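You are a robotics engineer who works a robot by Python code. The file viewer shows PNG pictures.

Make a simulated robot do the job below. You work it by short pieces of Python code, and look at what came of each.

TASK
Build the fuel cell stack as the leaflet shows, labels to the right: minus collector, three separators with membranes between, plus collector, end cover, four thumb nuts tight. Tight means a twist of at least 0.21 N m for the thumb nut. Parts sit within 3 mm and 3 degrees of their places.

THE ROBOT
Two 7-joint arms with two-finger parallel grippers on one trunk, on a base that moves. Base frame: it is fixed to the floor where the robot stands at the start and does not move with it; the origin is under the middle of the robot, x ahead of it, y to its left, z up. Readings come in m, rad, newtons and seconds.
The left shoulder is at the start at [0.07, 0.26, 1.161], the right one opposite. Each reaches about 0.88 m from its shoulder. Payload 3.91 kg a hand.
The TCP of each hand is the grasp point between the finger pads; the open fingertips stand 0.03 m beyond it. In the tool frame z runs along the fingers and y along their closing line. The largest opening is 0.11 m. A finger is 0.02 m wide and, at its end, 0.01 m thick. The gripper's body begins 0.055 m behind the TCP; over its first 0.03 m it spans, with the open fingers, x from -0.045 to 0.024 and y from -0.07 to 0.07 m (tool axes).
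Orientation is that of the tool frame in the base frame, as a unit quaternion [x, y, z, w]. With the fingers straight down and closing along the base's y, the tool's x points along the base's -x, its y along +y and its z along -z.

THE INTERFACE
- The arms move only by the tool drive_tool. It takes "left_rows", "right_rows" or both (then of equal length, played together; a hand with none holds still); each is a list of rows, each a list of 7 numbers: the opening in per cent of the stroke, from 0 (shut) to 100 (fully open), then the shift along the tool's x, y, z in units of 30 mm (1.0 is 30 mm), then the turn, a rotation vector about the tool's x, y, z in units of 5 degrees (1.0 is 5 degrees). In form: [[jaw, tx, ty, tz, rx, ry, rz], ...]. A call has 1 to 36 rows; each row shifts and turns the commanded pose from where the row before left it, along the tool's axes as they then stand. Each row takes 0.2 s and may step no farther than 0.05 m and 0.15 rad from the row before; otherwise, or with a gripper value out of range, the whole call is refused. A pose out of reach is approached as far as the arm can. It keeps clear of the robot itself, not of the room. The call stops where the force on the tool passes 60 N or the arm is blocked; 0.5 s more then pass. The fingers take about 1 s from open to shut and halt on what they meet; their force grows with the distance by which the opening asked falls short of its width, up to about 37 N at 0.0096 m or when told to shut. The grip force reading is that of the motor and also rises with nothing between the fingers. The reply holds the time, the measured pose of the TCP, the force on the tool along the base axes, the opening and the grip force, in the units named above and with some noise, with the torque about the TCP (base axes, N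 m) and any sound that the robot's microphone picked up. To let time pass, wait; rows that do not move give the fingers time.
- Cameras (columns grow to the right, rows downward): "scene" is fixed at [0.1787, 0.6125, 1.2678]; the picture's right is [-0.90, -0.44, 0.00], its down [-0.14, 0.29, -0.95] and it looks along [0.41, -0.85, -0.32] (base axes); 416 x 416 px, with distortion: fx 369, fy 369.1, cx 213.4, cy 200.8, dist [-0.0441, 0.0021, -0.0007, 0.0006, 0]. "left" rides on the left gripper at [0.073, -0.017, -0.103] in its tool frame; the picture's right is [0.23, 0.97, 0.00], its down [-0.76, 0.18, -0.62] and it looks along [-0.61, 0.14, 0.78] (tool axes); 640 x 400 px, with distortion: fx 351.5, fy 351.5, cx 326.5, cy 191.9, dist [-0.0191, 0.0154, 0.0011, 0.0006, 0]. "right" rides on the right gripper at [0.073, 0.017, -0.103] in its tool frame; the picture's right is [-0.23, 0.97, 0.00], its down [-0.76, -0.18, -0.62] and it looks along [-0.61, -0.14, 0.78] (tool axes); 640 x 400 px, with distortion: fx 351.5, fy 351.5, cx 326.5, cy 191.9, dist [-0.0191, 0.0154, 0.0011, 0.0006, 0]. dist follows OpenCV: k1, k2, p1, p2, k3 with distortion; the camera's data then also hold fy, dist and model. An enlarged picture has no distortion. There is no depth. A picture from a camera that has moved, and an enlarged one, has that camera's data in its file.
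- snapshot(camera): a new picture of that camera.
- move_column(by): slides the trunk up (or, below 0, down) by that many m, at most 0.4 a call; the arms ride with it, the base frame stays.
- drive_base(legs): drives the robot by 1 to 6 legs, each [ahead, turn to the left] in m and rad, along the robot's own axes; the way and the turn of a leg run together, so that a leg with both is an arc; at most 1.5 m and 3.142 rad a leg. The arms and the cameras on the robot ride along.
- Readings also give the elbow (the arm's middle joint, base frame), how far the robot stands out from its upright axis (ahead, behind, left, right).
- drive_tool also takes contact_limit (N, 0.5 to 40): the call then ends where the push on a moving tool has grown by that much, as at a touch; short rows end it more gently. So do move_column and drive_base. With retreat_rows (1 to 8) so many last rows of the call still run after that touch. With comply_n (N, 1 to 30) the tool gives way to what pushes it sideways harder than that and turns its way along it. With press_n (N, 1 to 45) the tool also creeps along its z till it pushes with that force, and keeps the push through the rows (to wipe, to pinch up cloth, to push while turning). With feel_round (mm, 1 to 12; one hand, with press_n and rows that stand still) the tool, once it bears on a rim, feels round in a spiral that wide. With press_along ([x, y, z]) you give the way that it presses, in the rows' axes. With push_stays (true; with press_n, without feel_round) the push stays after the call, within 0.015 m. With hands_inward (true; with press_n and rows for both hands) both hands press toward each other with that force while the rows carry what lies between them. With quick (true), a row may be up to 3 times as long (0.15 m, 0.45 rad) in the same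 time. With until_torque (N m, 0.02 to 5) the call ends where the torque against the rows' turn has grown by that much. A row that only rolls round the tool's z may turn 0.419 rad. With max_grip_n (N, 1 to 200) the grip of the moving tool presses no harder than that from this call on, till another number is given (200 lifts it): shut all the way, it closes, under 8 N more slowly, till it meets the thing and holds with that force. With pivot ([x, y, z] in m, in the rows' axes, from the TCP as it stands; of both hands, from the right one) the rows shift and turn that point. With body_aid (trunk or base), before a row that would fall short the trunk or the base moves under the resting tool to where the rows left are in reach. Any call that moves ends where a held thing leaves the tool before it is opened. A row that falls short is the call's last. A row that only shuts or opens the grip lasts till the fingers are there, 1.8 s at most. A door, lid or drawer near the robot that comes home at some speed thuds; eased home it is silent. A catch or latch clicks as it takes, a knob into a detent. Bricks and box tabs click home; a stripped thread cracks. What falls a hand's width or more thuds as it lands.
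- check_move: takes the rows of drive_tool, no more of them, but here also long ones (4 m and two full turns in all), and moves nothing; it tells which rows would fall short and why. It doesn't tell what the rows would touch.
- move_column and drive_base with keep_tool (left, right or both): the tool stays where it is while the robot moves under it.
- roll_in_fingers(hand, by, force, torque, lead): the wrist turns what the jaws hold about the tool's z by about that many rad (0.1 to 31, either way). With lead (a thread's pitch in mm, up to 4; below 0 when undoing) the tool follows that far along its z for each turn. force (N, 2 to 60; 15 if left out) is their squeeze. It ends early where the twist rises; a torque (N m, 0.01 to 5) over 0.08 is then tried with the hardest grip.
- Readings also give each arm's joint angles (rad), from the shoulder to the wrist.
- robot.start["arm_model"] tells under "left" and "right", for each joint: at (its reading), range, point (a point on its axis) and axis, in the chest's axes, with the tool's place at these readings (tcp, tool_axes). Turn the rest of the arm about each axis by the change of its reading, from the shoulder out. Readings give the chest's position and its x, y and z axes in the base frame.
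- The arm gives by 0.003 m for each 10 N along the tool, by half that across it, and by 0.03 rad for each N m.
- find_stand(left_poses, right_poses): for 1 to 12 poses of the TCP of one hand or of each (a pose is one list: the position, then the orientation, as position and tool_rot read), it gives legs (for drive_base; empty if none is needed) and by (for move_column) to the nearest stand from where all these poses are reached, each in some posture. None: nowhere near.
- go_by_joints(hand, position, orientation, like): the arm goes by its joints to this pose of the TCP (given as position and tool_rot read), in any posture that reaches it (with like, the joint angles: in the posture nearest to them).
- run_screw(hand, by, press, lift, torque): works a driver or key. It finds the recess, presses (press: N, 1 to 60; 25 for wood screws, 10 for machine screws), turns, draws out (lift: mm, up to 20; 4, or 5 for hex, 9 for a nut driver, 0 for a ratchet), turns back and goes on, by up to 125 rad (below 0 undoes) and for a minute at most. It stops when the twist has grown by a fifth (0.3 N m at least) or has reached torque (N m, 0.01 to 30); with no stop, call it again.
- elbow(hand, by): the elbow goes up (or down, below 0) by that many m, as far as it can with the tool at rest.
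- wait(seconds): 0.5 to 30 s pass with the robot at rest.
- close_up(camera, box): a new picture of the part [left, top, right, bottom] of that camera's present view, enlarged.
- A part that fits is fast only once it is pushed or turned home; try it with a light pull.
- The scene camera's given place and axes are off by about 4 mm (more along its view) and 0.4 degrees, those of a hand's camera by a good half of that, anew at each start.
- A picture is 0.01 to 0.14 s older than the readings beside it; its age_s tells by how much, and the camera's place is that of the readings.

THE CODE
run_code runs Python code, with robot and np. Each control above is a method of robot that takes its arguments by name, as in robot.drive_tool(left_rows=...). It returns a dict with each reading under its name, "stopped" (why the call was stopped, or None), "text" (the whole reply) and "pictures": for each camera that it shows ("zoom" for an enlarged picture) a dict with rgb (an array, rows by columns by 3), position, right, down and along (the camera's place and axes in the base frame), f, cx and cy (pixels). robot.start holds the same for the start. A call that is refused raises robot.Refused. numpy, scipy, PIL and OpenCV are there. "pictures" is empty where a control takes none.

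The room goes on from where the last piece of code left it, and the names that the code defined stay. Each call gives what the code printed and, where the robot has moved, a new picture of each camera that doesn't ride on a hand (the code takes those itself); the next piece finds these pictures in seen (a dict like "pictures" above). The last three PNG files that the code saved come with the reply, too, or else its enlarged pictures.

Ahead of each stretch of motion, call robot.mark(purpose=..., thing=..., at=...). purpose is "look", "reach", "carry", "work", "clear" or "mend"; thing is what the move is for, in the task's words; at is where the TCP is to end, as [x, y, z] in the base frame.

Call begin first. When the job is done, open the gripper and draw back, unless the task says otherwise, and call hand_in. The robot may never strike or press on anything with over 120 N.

Request:
begin()

```text
The code runs in /workdir/runs/start0.
time: 0.0
left_position: [0.4506, -0.0753, 1.1649]
left_tool_rot: [-0.001, 1.0, 0.0, -0.001]
left_contact_force: [0.2, 0.1, -0.1]
left_moment: [-0.03, -0.03, 0.03]
left_width: 0.1099
left_grasp_force: 0.1
left_joint angles: [2.477, -0.223, -1.991, 1.414, -1.045, 0.965, -3.0]
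left_elbow: [0.3057, 0.1493, 1.4409]
right_position: [0.3496, -0.4749, 1.2199]
right_tool_rot: [0.0, 1.0, 0.0, 0.001]
right_contact_force: [0.2, 0.6, -0.3]
right_moment: [-0.01, -0.01, 0.0]
right_width: 0.1102
right_grasp_force: 0.1
right_joint angles: [0.014, 2.454, 0.241, 1.916, -1.4, 0.899, 2.107]
right_elbow: [0.0979, -0.4941, 1.4589]
trunk travel left (down, up): [-0.671, 0.269]
robot x, y, heading: [0.0003, -0.0015, 0.005]
stands out: [0.498, 0.284, 0.328, 0.576]
chest position: [-0.0, -0.0005, 1.1617]
chest axes: [[1.0, 0.0, -0.0001], [0.0, 1.0, 0.0002], [0.0001, -0.0002, 1.0]]
at 0 s; pictures: scene
```

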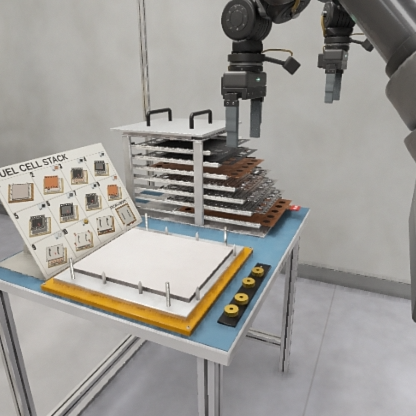

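```python
from PIL import Image
import cv2
def save(p,name):
    Image.fromarray(np.asarray(p['rgb']).astype(np.uint8)).save(name)
print(robot.start.keys())
print(robot.start['arm_model'])
r=robot.close_up(camera='scene',box=[0,135,150,285]); print(r['text']); print({k:(v if k!='rgb' else v.shape) for k,v in r['pictures']['zoom'].items()})
save(r['pictures']['zoom'],'a.png')
r=robot.snapshot(camera='left'); L0=r['pictures']['left']; save(L0,'b.png'); print({k:(v if k!='rgb' else v.shape) for k,v in L0.items()})
r=robot.snapshot(camera='right'); R0=r['pictures']['right']; save(R0,'c.png')
```

```text
dict_keys(['stopped', 'text', 'time', 'left_position', 'left_tool_rot', 'left_contact_force', 'left_moment', 'left_width', 'left_grasp_force', 'left_joint angles', 'left_elbow', 'right_position', 'right_tool_rot', 'right_contact_force', 'right_moment', 'right_width', 'right_grasp_force', 'right_joint angles', 'right_elbow', 'trunk travel left (down, up)', 'robot x, y, heading', 'stands out', 'chest position', 'chest axes', 'pictures', 'arm_model'])
{'left': {'at': [2.47697, -0.22427, -1.99072, 1.41354, -1.04475, 0.96587, -3.00057], 'range': [[-1.15192, 2.96706], [-0.40143, 2.56563], [-2.56563, 2.56563], [0.03491, 2.51327], [-1.46608, 1.46608], [-2.00713, 2.00713], [-3.00197, 3.00197]], 'point': [[0.0699, 0.1881, 0.0], [0.0699, 0.2604, 0.0], [0.1381, 0.2352, 0.0871], [0.3034, 0.1488, 0.2777], [0.3876, -0.0659, 0.2369], [0.4508, -0.0748, 0.1928], [0.4507, -0.0748, 0.1378]], 'axis': [[0.0, -1.0, 0.0002], [-0.7872, 0.0002, 0.6167], [-0.6013, 0.2222, -0.7675], [0.7747, 0.3973, -0.4919], [-0.5632, 0.08, -0.8224], [0.1404, 0.9901, 0.0001], [0.0002, -0.0002, 1.0]], 'slides': [False, False, False, False, False, False, False], 'tcp': [0.4507, -0.0748, 0.0028], 'tool_axes': [[-1.0, -0.0001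, 0.0002], [-0.0001, 1.0, 0.0002], [-0.0002, 0.0002, -1.0]]}, 'right': {'at': [0.01309, 2.45323, 0.24103, 1.91567, -1.39906, 0.89832, 2.10696], 'range': [[-1.15192, 2.96706], [-0.40143, 2.56563], [-2.56563, 2.56563], [0.03491, 2.51327], [-1.46608, 1.46608], [-2.00713, 2.00713], [-3.00197, 3.00197]], 'point': [[0.0699, -0.1875, 0.0001], [0.0699, -0.2599, 0.0001], [0.0687, -0.332, 0.0878], [0.096, -0.4945, 0.2975], [0.3183, -0.421, 0.2971], [0.3493, -0.4732, 0.2488], [0.3493, -0.4732, 0.1938]], 'axis': [[0.0, -1.0, 0.0002], [-0.9999, 0.0, -0.0132], [-0.0102, -0.6351, 0.7723], [-0.2468, 0.7501, 0.6136], [0.3179, -0.5354, 0.7825], [0.8598, 0.5106, 0.0001], [0.0002, -0.0002, -1.0]], 'slides': [False, False, False, False, False, False, False], 'tcp': [0.3494, -0.4732, 0.0588], 'tool_axes': [[-1.0, 0.0002, -0.0002], [0.0002, 1.0, -0.0002], [0.0002, -0.0002, -1.0]]}}
2.70 times; it has an f, cx and cy of its own
{'position': array([0.1787, 0.6125, 1.2678]), 'right': array([-0.8988, -0.4383,  0.    ]), 'down': array([-0.1409,  0.289 , -0.9469]), 'along': array([ 0.415 , -0.8511, -0.3216]), 'f': 996.6, 'cx': 587.3, 'cy': 182.3, 'age_s': 0.025, 'rgb': (416, 416, 3)}
{'position': array([ 0.3778, -0.0919,  1.2653]), 'right': array([-2.286e-01,  9.735e-01,  4.000e-04]), 'down': array([0.7617, 0.1786, 0.6228]), 'along': array([ 0.6063,  0.1428, -0.7824]), 'f': 351.5, 'cx': 326.5, 'cy': 191.9, 'fy': 351.5, 'dist': array([-0.0191,  0.0154,  0.0011,  0.0006,  0.    ]), 'model': 'radial', 'age_s': 0.046, 'rgb': (400, 640, 3)}
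at 0 s; pictures: a.png, b.png, c.png
```

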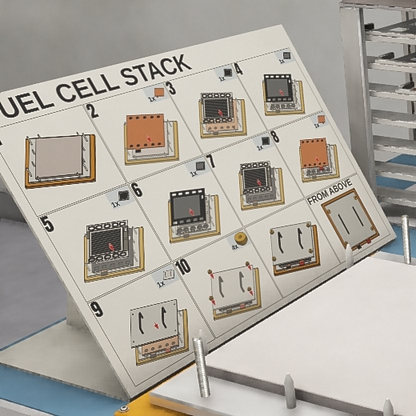

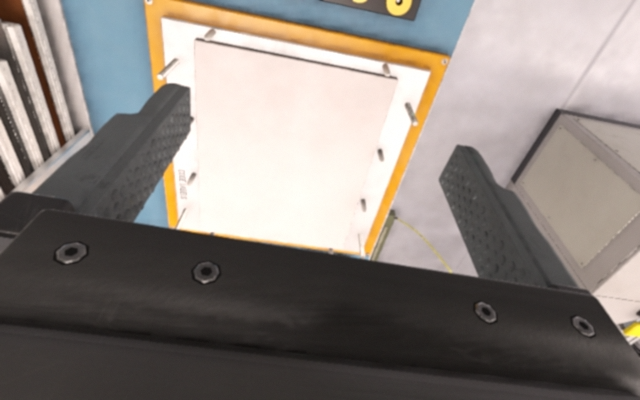

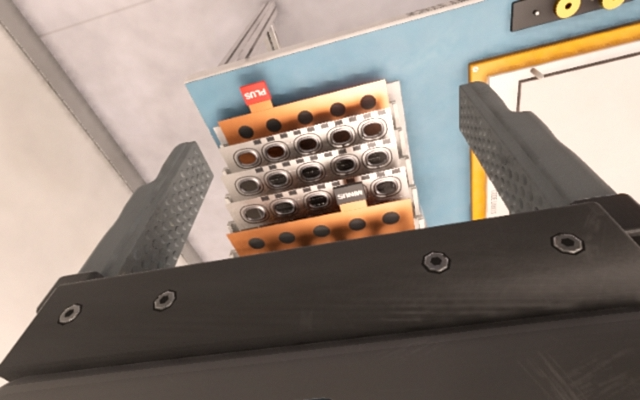

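```python
def zoom(cam,box,name=None,rot=False):
    r=robot.close_up(camera=cam,box=[int(b) for b in box]); p=r['pictures']['zoom']
    if name:
        im=Image.fromarray(np.asarray(p['rgb']).astype(np.uint8))
        if rot: im=im.rotate(180)
        im.save(name)
    return p
def mosaic(cam,boxes,ncol,name,scale=1):
    ps=[zoom(cam,b) for b in boxes]
    h,w=ps[0]['rgb'].shape[:2]
    nrow=(len(ps)+ncol-1)//ncol
    M=Image.new('RGB',(w*ncol,h*nrow))
    for i,p in enumerate(ps):
        M.paste(Image.fromarray(np.asarray(p['rgb']).astype(np.uint8)),((i%ncol)*w,(i//ncol)*h))
    if scale!=1: M=M.resize((int(M.width*scale),int(M.height*scale)),Image.LANCZOS)
    M.save(name); return ps
mosaic('scene',[[0,160,66,226],[55,145,121,211],[15,205,81,271],[75,190,141,256]],2,'a.png',1.6)
mosaic('scene',[[105,95,215,205],[205,115,315,225],[30,200,160,330],[150,210,280,340]],2,'b.png',1.6)
```

```text
at 0 s; pictures: a.png, b.png
```

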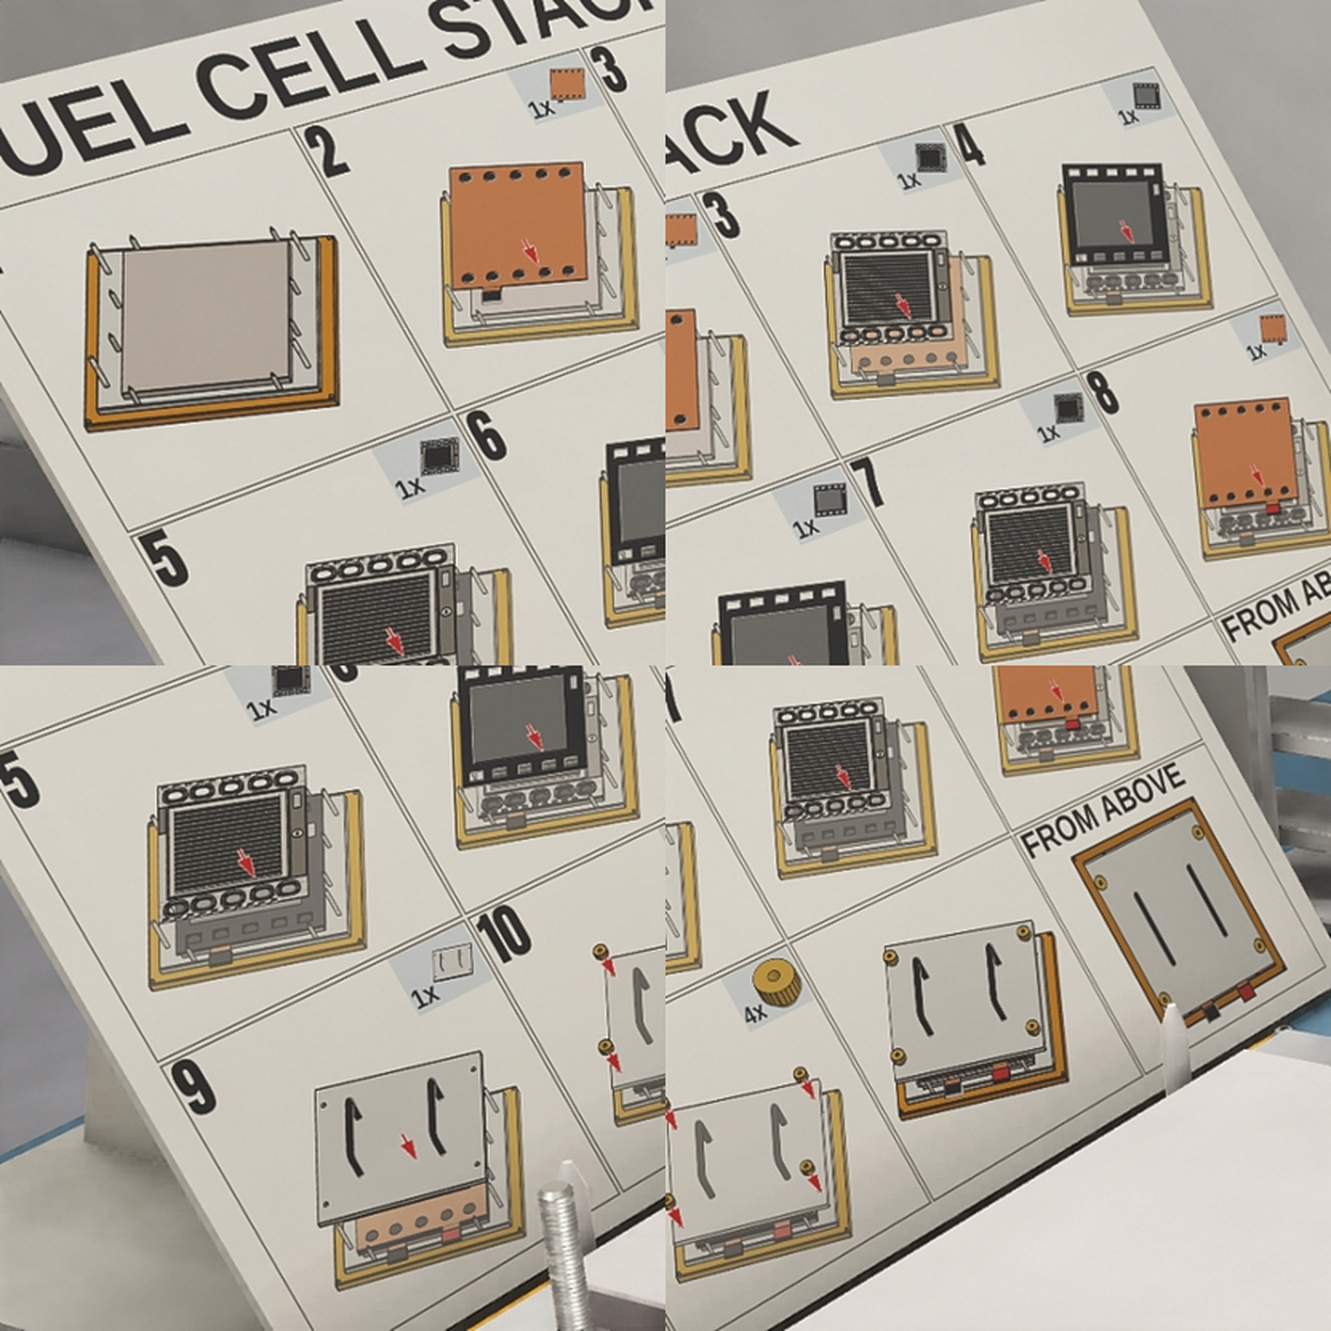

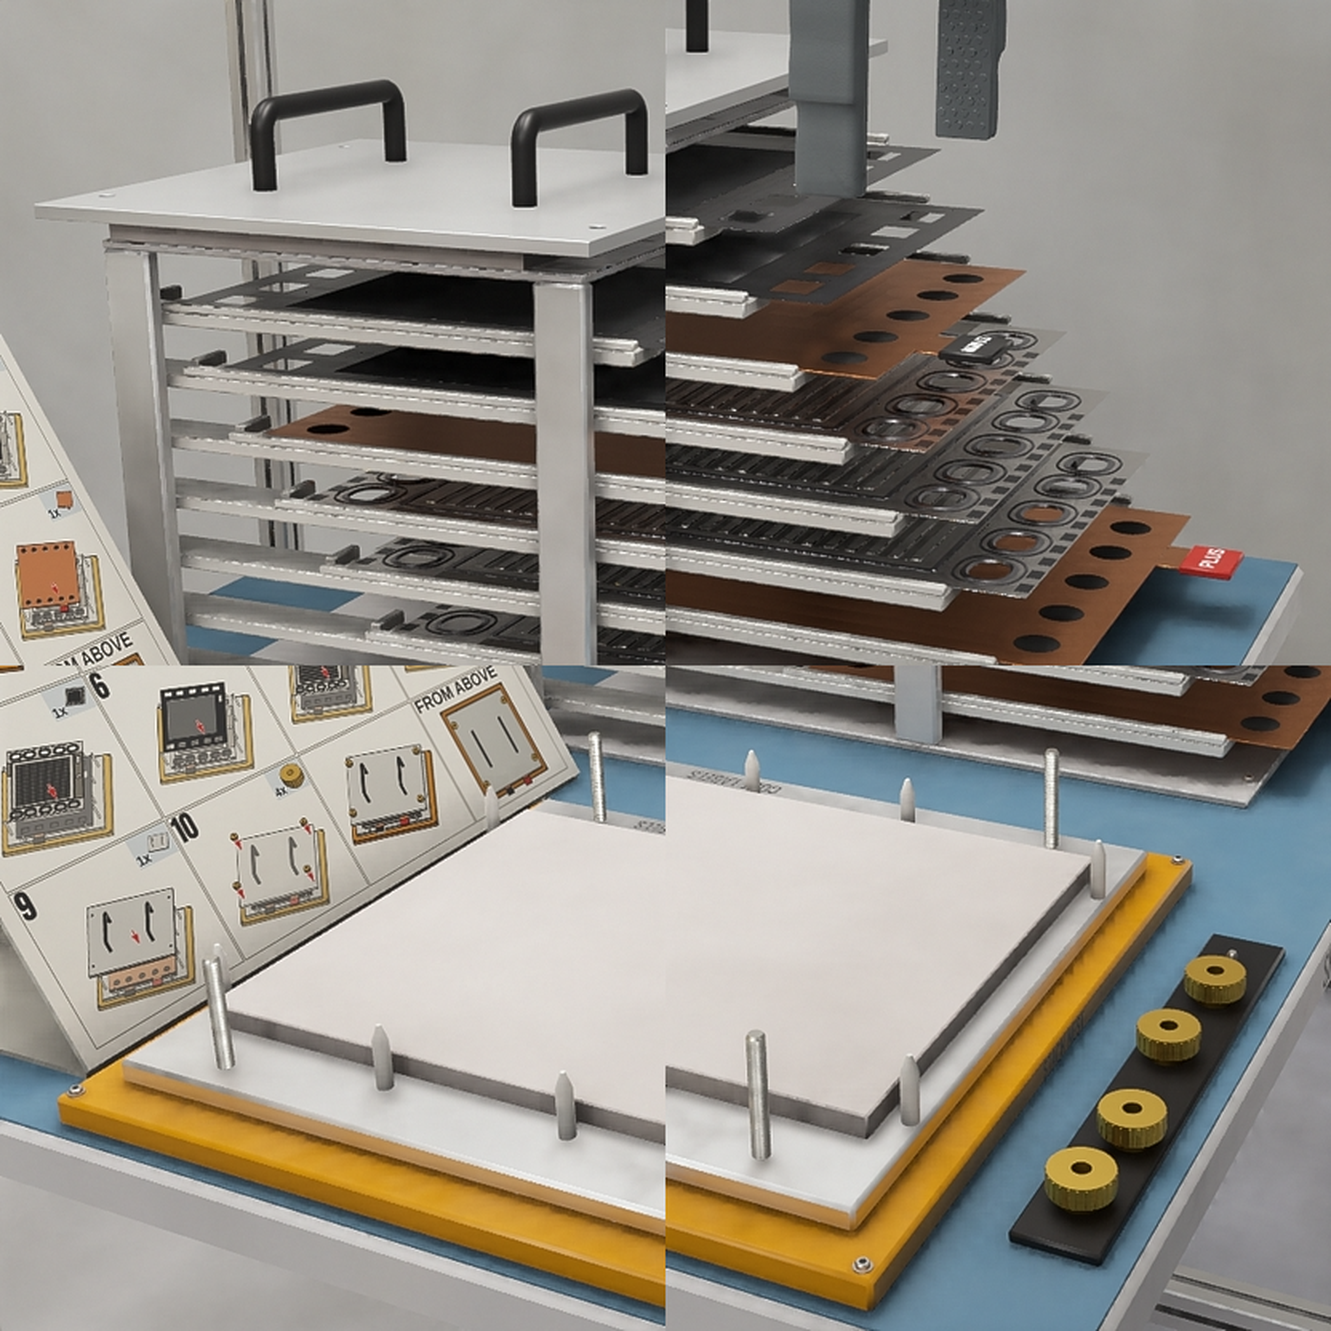

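```python
mosaic('scene',[[125,130,191,196],[165,130,231,196],[125,170,191,236],[165,170,231,236]],2,'a.png',1.6)
mosaic('scene',[[200,130,266,196],[235,145,301,211],[200,175,266,241],[240,180,306,246]],2,'b.png',1.6)
p=zoom('right',[180,60,500,260],'c.png',rot=True); print(p['rgb'].shape)
im=Image.open('c.png'); im.resize((im.width*2,im.height*2),Image.LANCZOS).save('c.png')
```

```text
(397, 640, 3)
at 0 s; pictures: a.png, b.png, c.png
```

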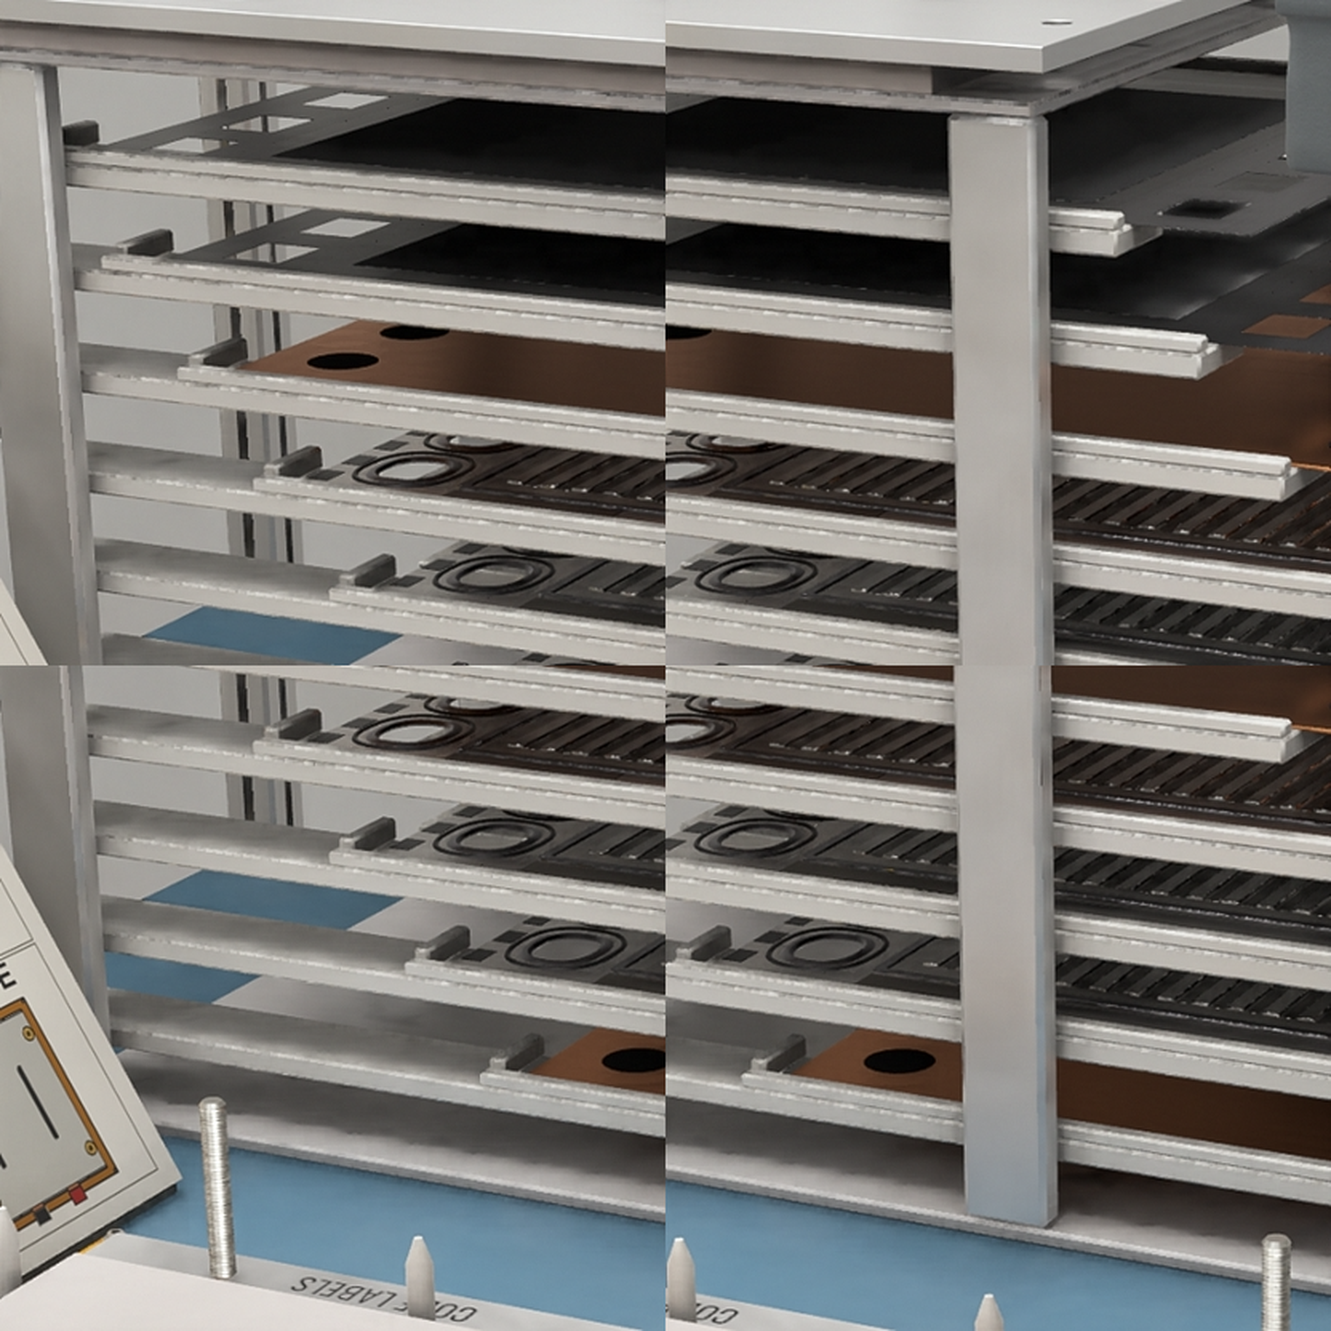

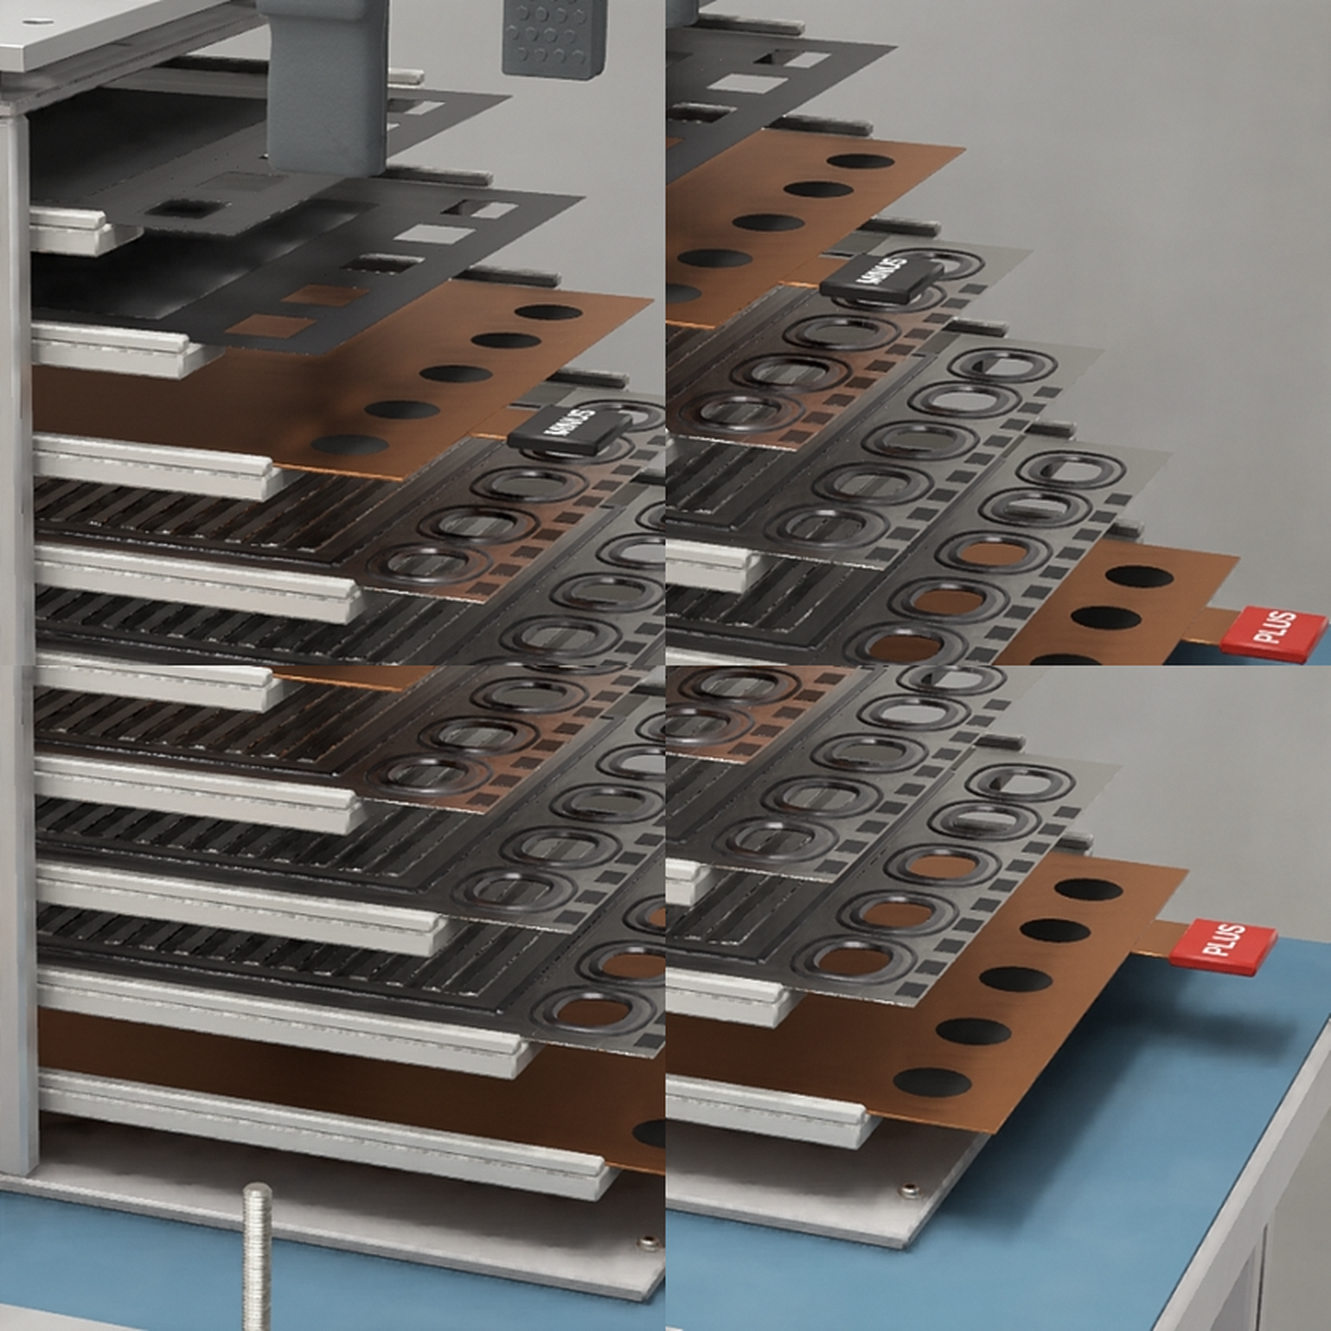

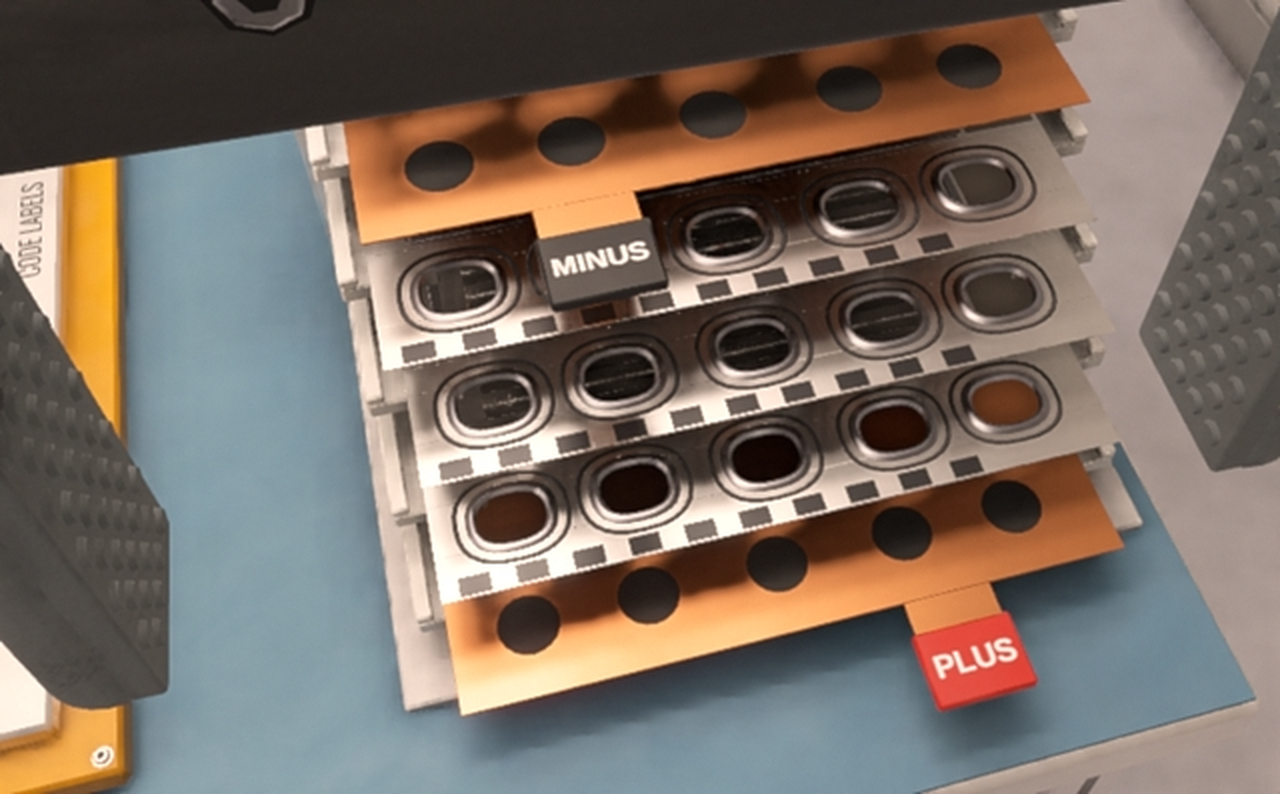

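```python
from scipy.spatial.transform import Rotation as Rot
from scipy.optimize import least_squares
from PIL import ImageDraw
np.set_printoptions(precision=4,suppress=True,linewidth=160)
def camR(p):
    M=np.array([p['right'],p['down'],p['along']],float); u,s,vt=np.linalg.svd(M); return u@vt
def Kof(p): return np.array([[p['f'],0,p['cx']],[0,p.get('fy',p['f']),p['cy']],[0,0,1.]])
def ray(p,uv):
    d=p.get('dist',None)
    xy=cv2.undistortPoints(np.array([[uv]],float),Kof(p),None if d is None else np.array(d,float))[0,0]
    v=camR(p).T@np.array([xy[0],xy[1],1]); return np.array(p['position'],float),v/np.linalg.norm(v)
def proj(p,X):
    X=np.atleast_2d(np.array(X,float)); Y=(X-np.array(p['position']))@camR(p).T
    d=p.get('dist',None)
    uv,_=cv2.projectPoints(Y,np.zeros(3),np.zeros(3),Kof(p),np.zeros(5) if d is None else np.array(d,float)); return uv[:,0]
def tri(obs):
    A=np.zeros((3,3));b=np.zeros(3);rs=[ray(p,uv) for p,uv in obs]
    for o,v in rs:
        M=np.eye(3)-np.outer(v,v);A+=M;b+=M@o
    X=np.linalg.solve(A,b); return X,[round(float(np.linalg.norm(np.cross(X-o,v))),4) for o,v in rs]
def onz(p,uv,z):
    o,v=ray(p,uv); return o+v*(z-o[2])/v[2]
def grid(p,name,scale=2,step=50):
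    im=Image.fromarray(np.asarray(p['rgb']).astype(np.uint8)); im=im.resize((int(im.width*scale),int(im.height*scale)),Image.LANCZOS)
    im.save(name); return im
S0=robot.snapshot(camera='scene')['pictures']['scene']
Zg=zoom('scene',[190,0,370,150]); grid(Zg,'a.png',3)
ZL=zoom('left',[120,0,470,270]); grid(ZL,'b.png',2.5); print(ZL['rgb'].shape)
ZS=zoom('scene',[30,190,290,370]); grid(ZS,'c.png',3); print(ZS['rgb'].shape)
```

```text
(397, 640, 3)
(416, 416, 3)
at 0 s; pictures: a.png, b.png, c.png
```

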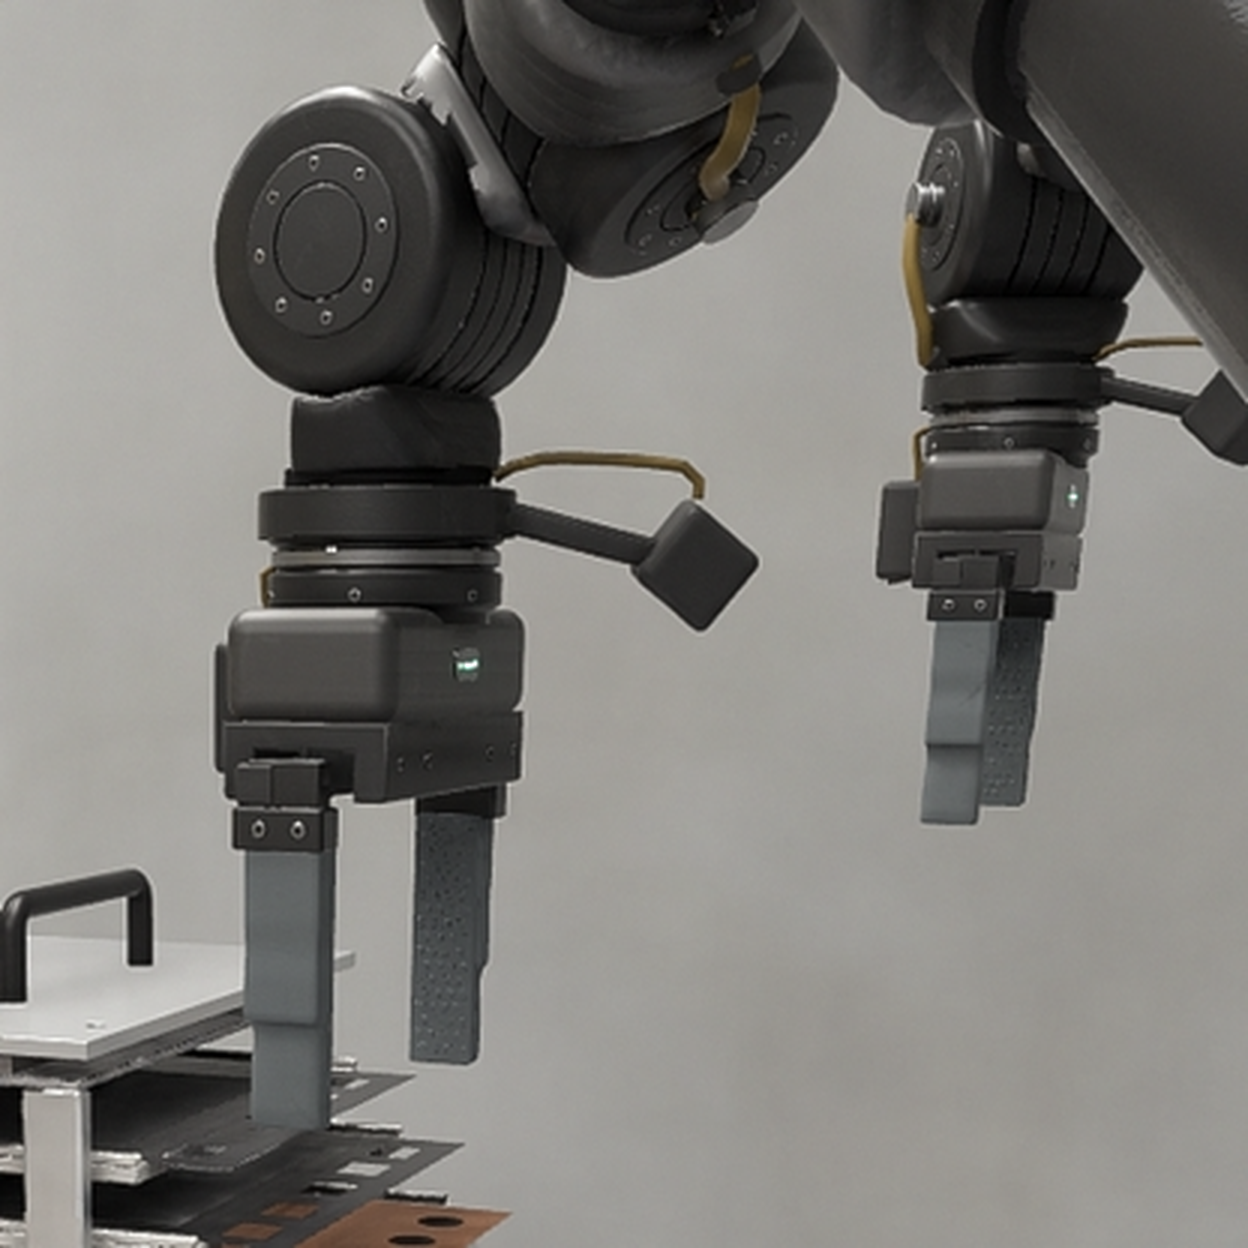

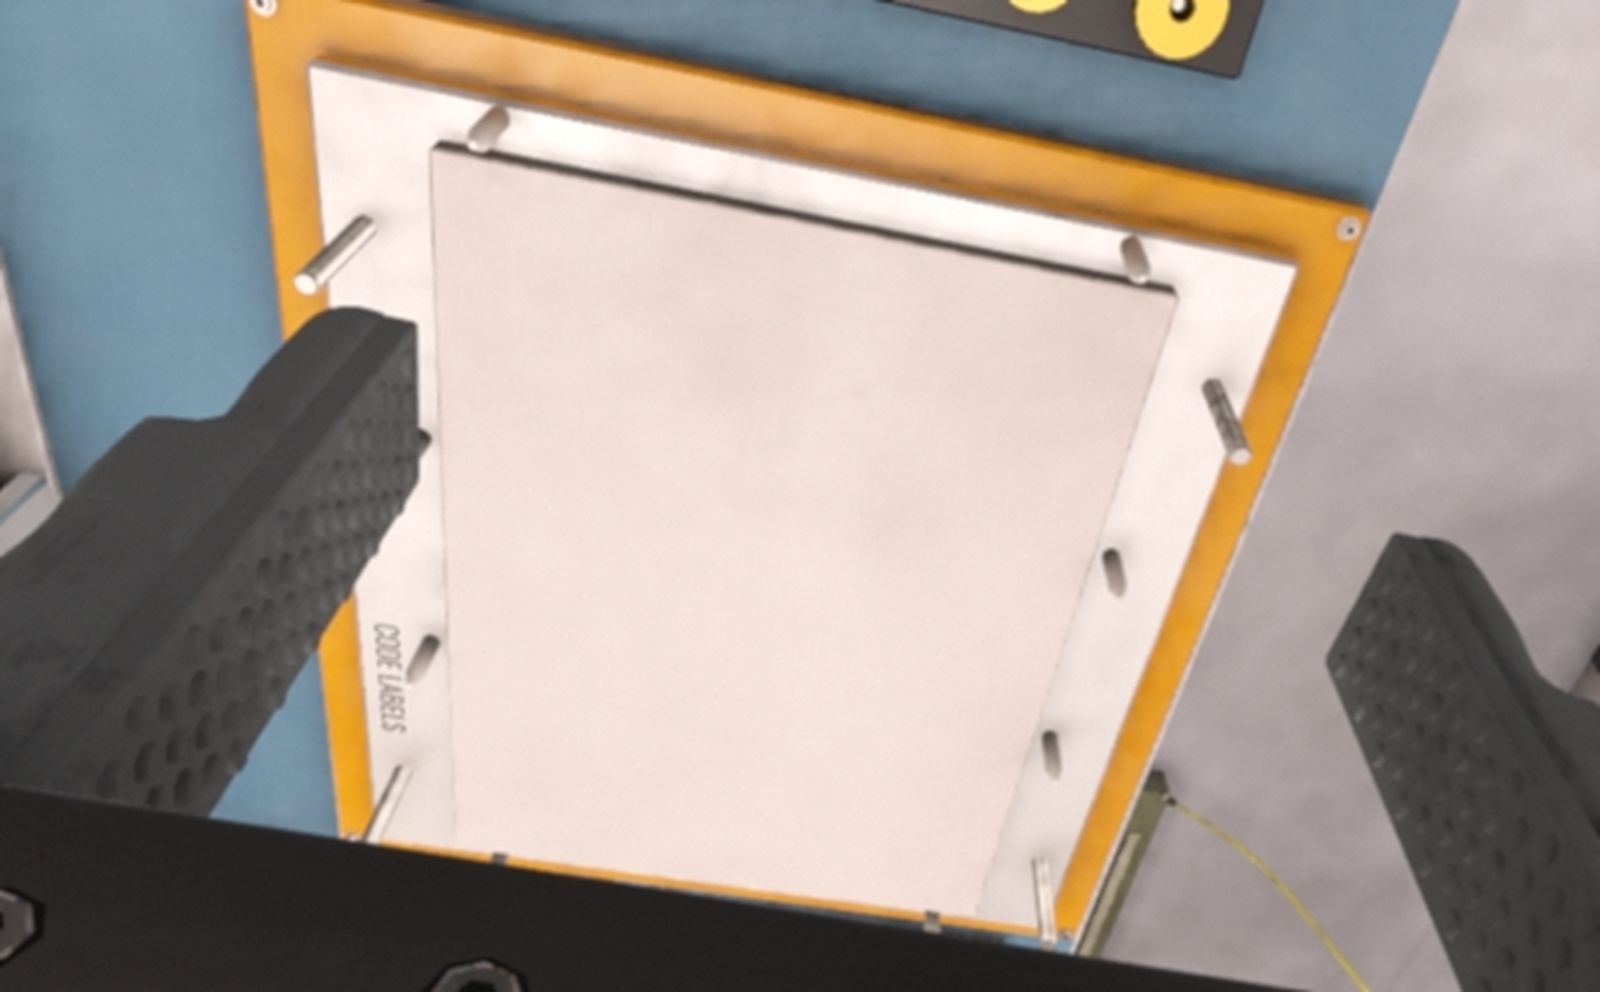

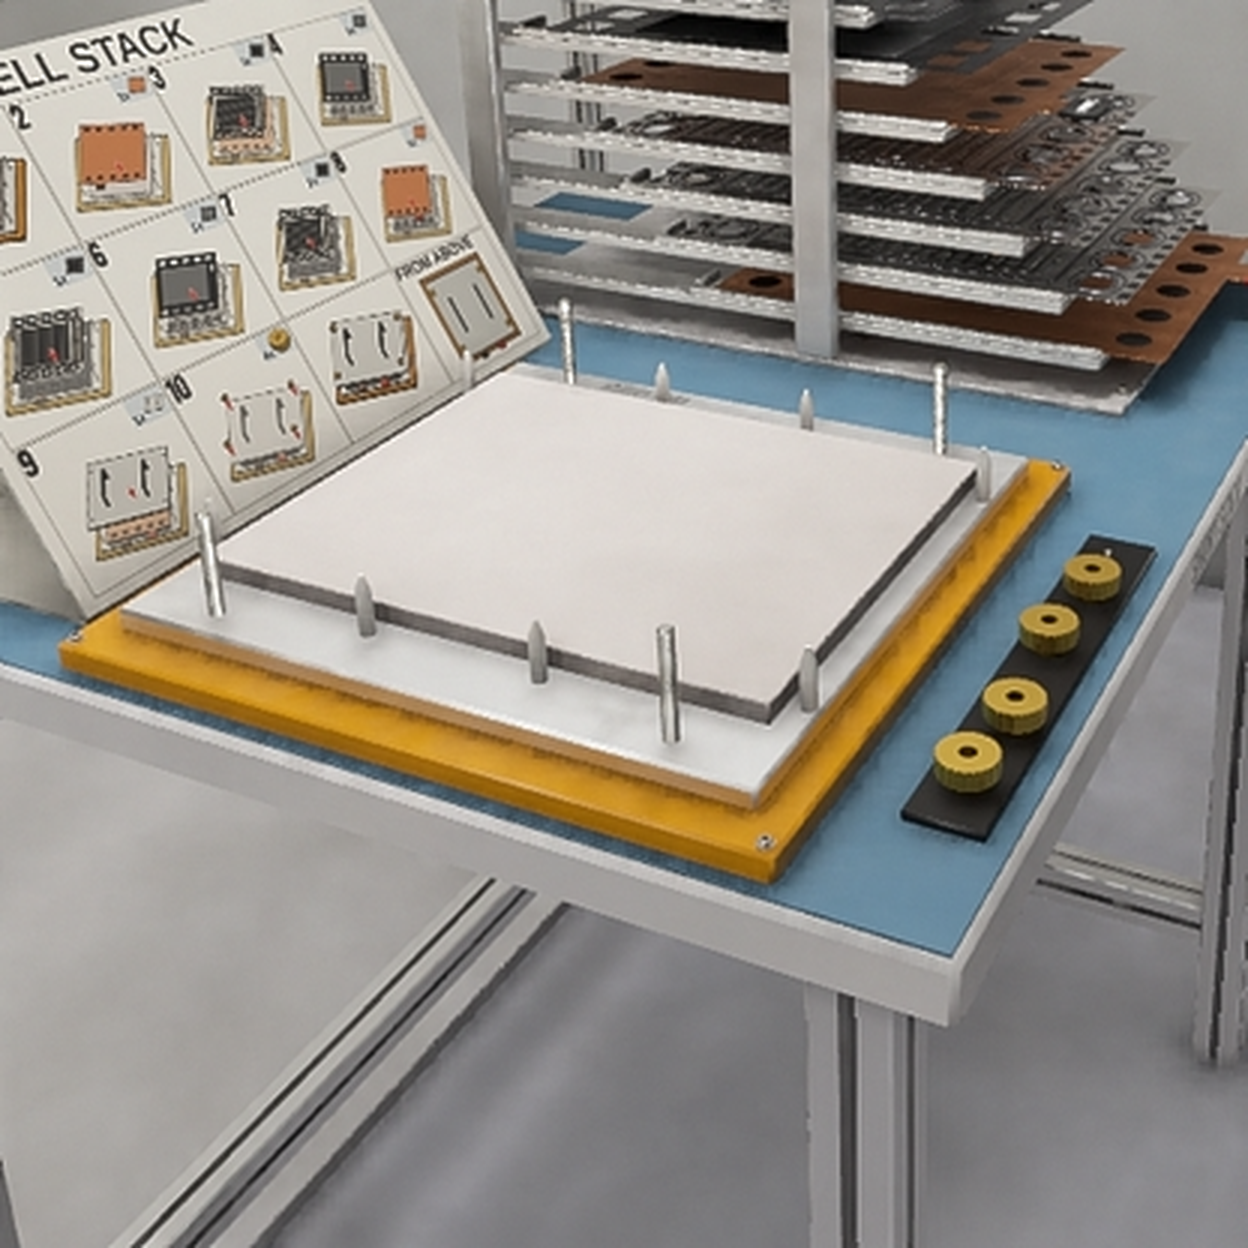

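```python
def us(uv,s): return ((uv[0]+.5)/s-.5,(uv[1]+.5)/s-.5)
pts={'padFR':((431,150),(977,463)),'padFL':((1177,296),(770,702)),'padBL':((975,914),(217,556)),'padBR':((457,855),(500,374)),
'studFR':((307,284),(941,366)),'studFL':((1240,455),(666,628)),'studBL':((1048,940),(203,516)),
'studFRb':((366,222),(940,452)),'studFLb':((1212,386),(671,738)),'studBLb':((1040,862),(217,612)),'studBRb':((404,770),(571,382)),
'pinFR':((476,148),(985,447)),'pinFL':((1143,282),(809,646)),'pinL1':((1120,596),(537,621)),'pinL2':((1054,779),(362,574)),'pinR2':((408,682),(662,363)),
'scrFR':((263,4),(1057,465)),'scrFL':((1349,230),(765,841)),'whiteFR':((309,66),(1028,455)),'whiteFL':((1297,266),(753,792)),'nut1':((1182,10),(968,751))}
G={}
for k,(a,b) in pts.items():
    X,e=tri([(ZL,us(a,2.5)),(ZS,us(b,3))]);G[k]=X;print(k,X,e)
ZR=zoom('right',[180,60,500,260]); ZS2=zoom('scene',[205,115,325,235]); grid(ZS2,'a.png',3); grid(ZR,'b.png',2.5)
```

```text
padFR [ 0.526  -0.2176  0.8305] [0.0013, 0.0013]
padFL [0.5183 0.0346 0.825 ] [0.0011, 0.0011]
padBL [0.839  0.0464 0.8266] [0.001, 0.001]
padBR [ 0.8534 -0.2061  0.8289] [0.0007, 0.0007]
studFR [ 0.5597 -0.2419  0.875 ] [0.0012, 0.0012]
studFL [0.5522 0.0626 0.8687] [0.0004, 0.0004]
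studBL [0.8112 0.073  0.8661] [0.0021, 0.0021]
studFRb [ 0.5594 -0.2422  0.8196] [0.0007, 0.0007]
studFLb [0.5521 0.063  0.8134] [0.0005, 0.0005]
studBLb [0.8114 0.0732 0.8136] [0.0011, 0.0011]
studBRb [ 0.8165 -0.2334  0.8183] [0.0013, 0.0013]
pinFR [ 0.5142 -0.1983  0.8515] [0.0021, 0.0021]
pinFL [0.509  0.0157 0.8459] [0.0017, 0.0017]
pinL1 [0.6317 0.0498 0.8441] [0.0001, 0.0001]
pinL2 [0.7314 0.0533 0.8444] [0.0015, 0.0015]
pinR2 [ 0.7362 -0.2208  0.8507] [0.002, 0.002]
scrFR [ 0.4994 -0.2755  0.8096] [0.0022, 0.0022]
scrFL [0.4888 0.0925 0.8013] [0.0015, 0.0015]
whiteFR [ 0.5113 -0.258   0.8213] [0.0021, 0.0021]
whiteFL [0.5031 0.0766 0.8101] [0.0011, 0.0011]
nut1 [0.4347 0.008  0.8085] [0.0023, 0.0023]
at 0 s; pictures: a.png, b.png
```

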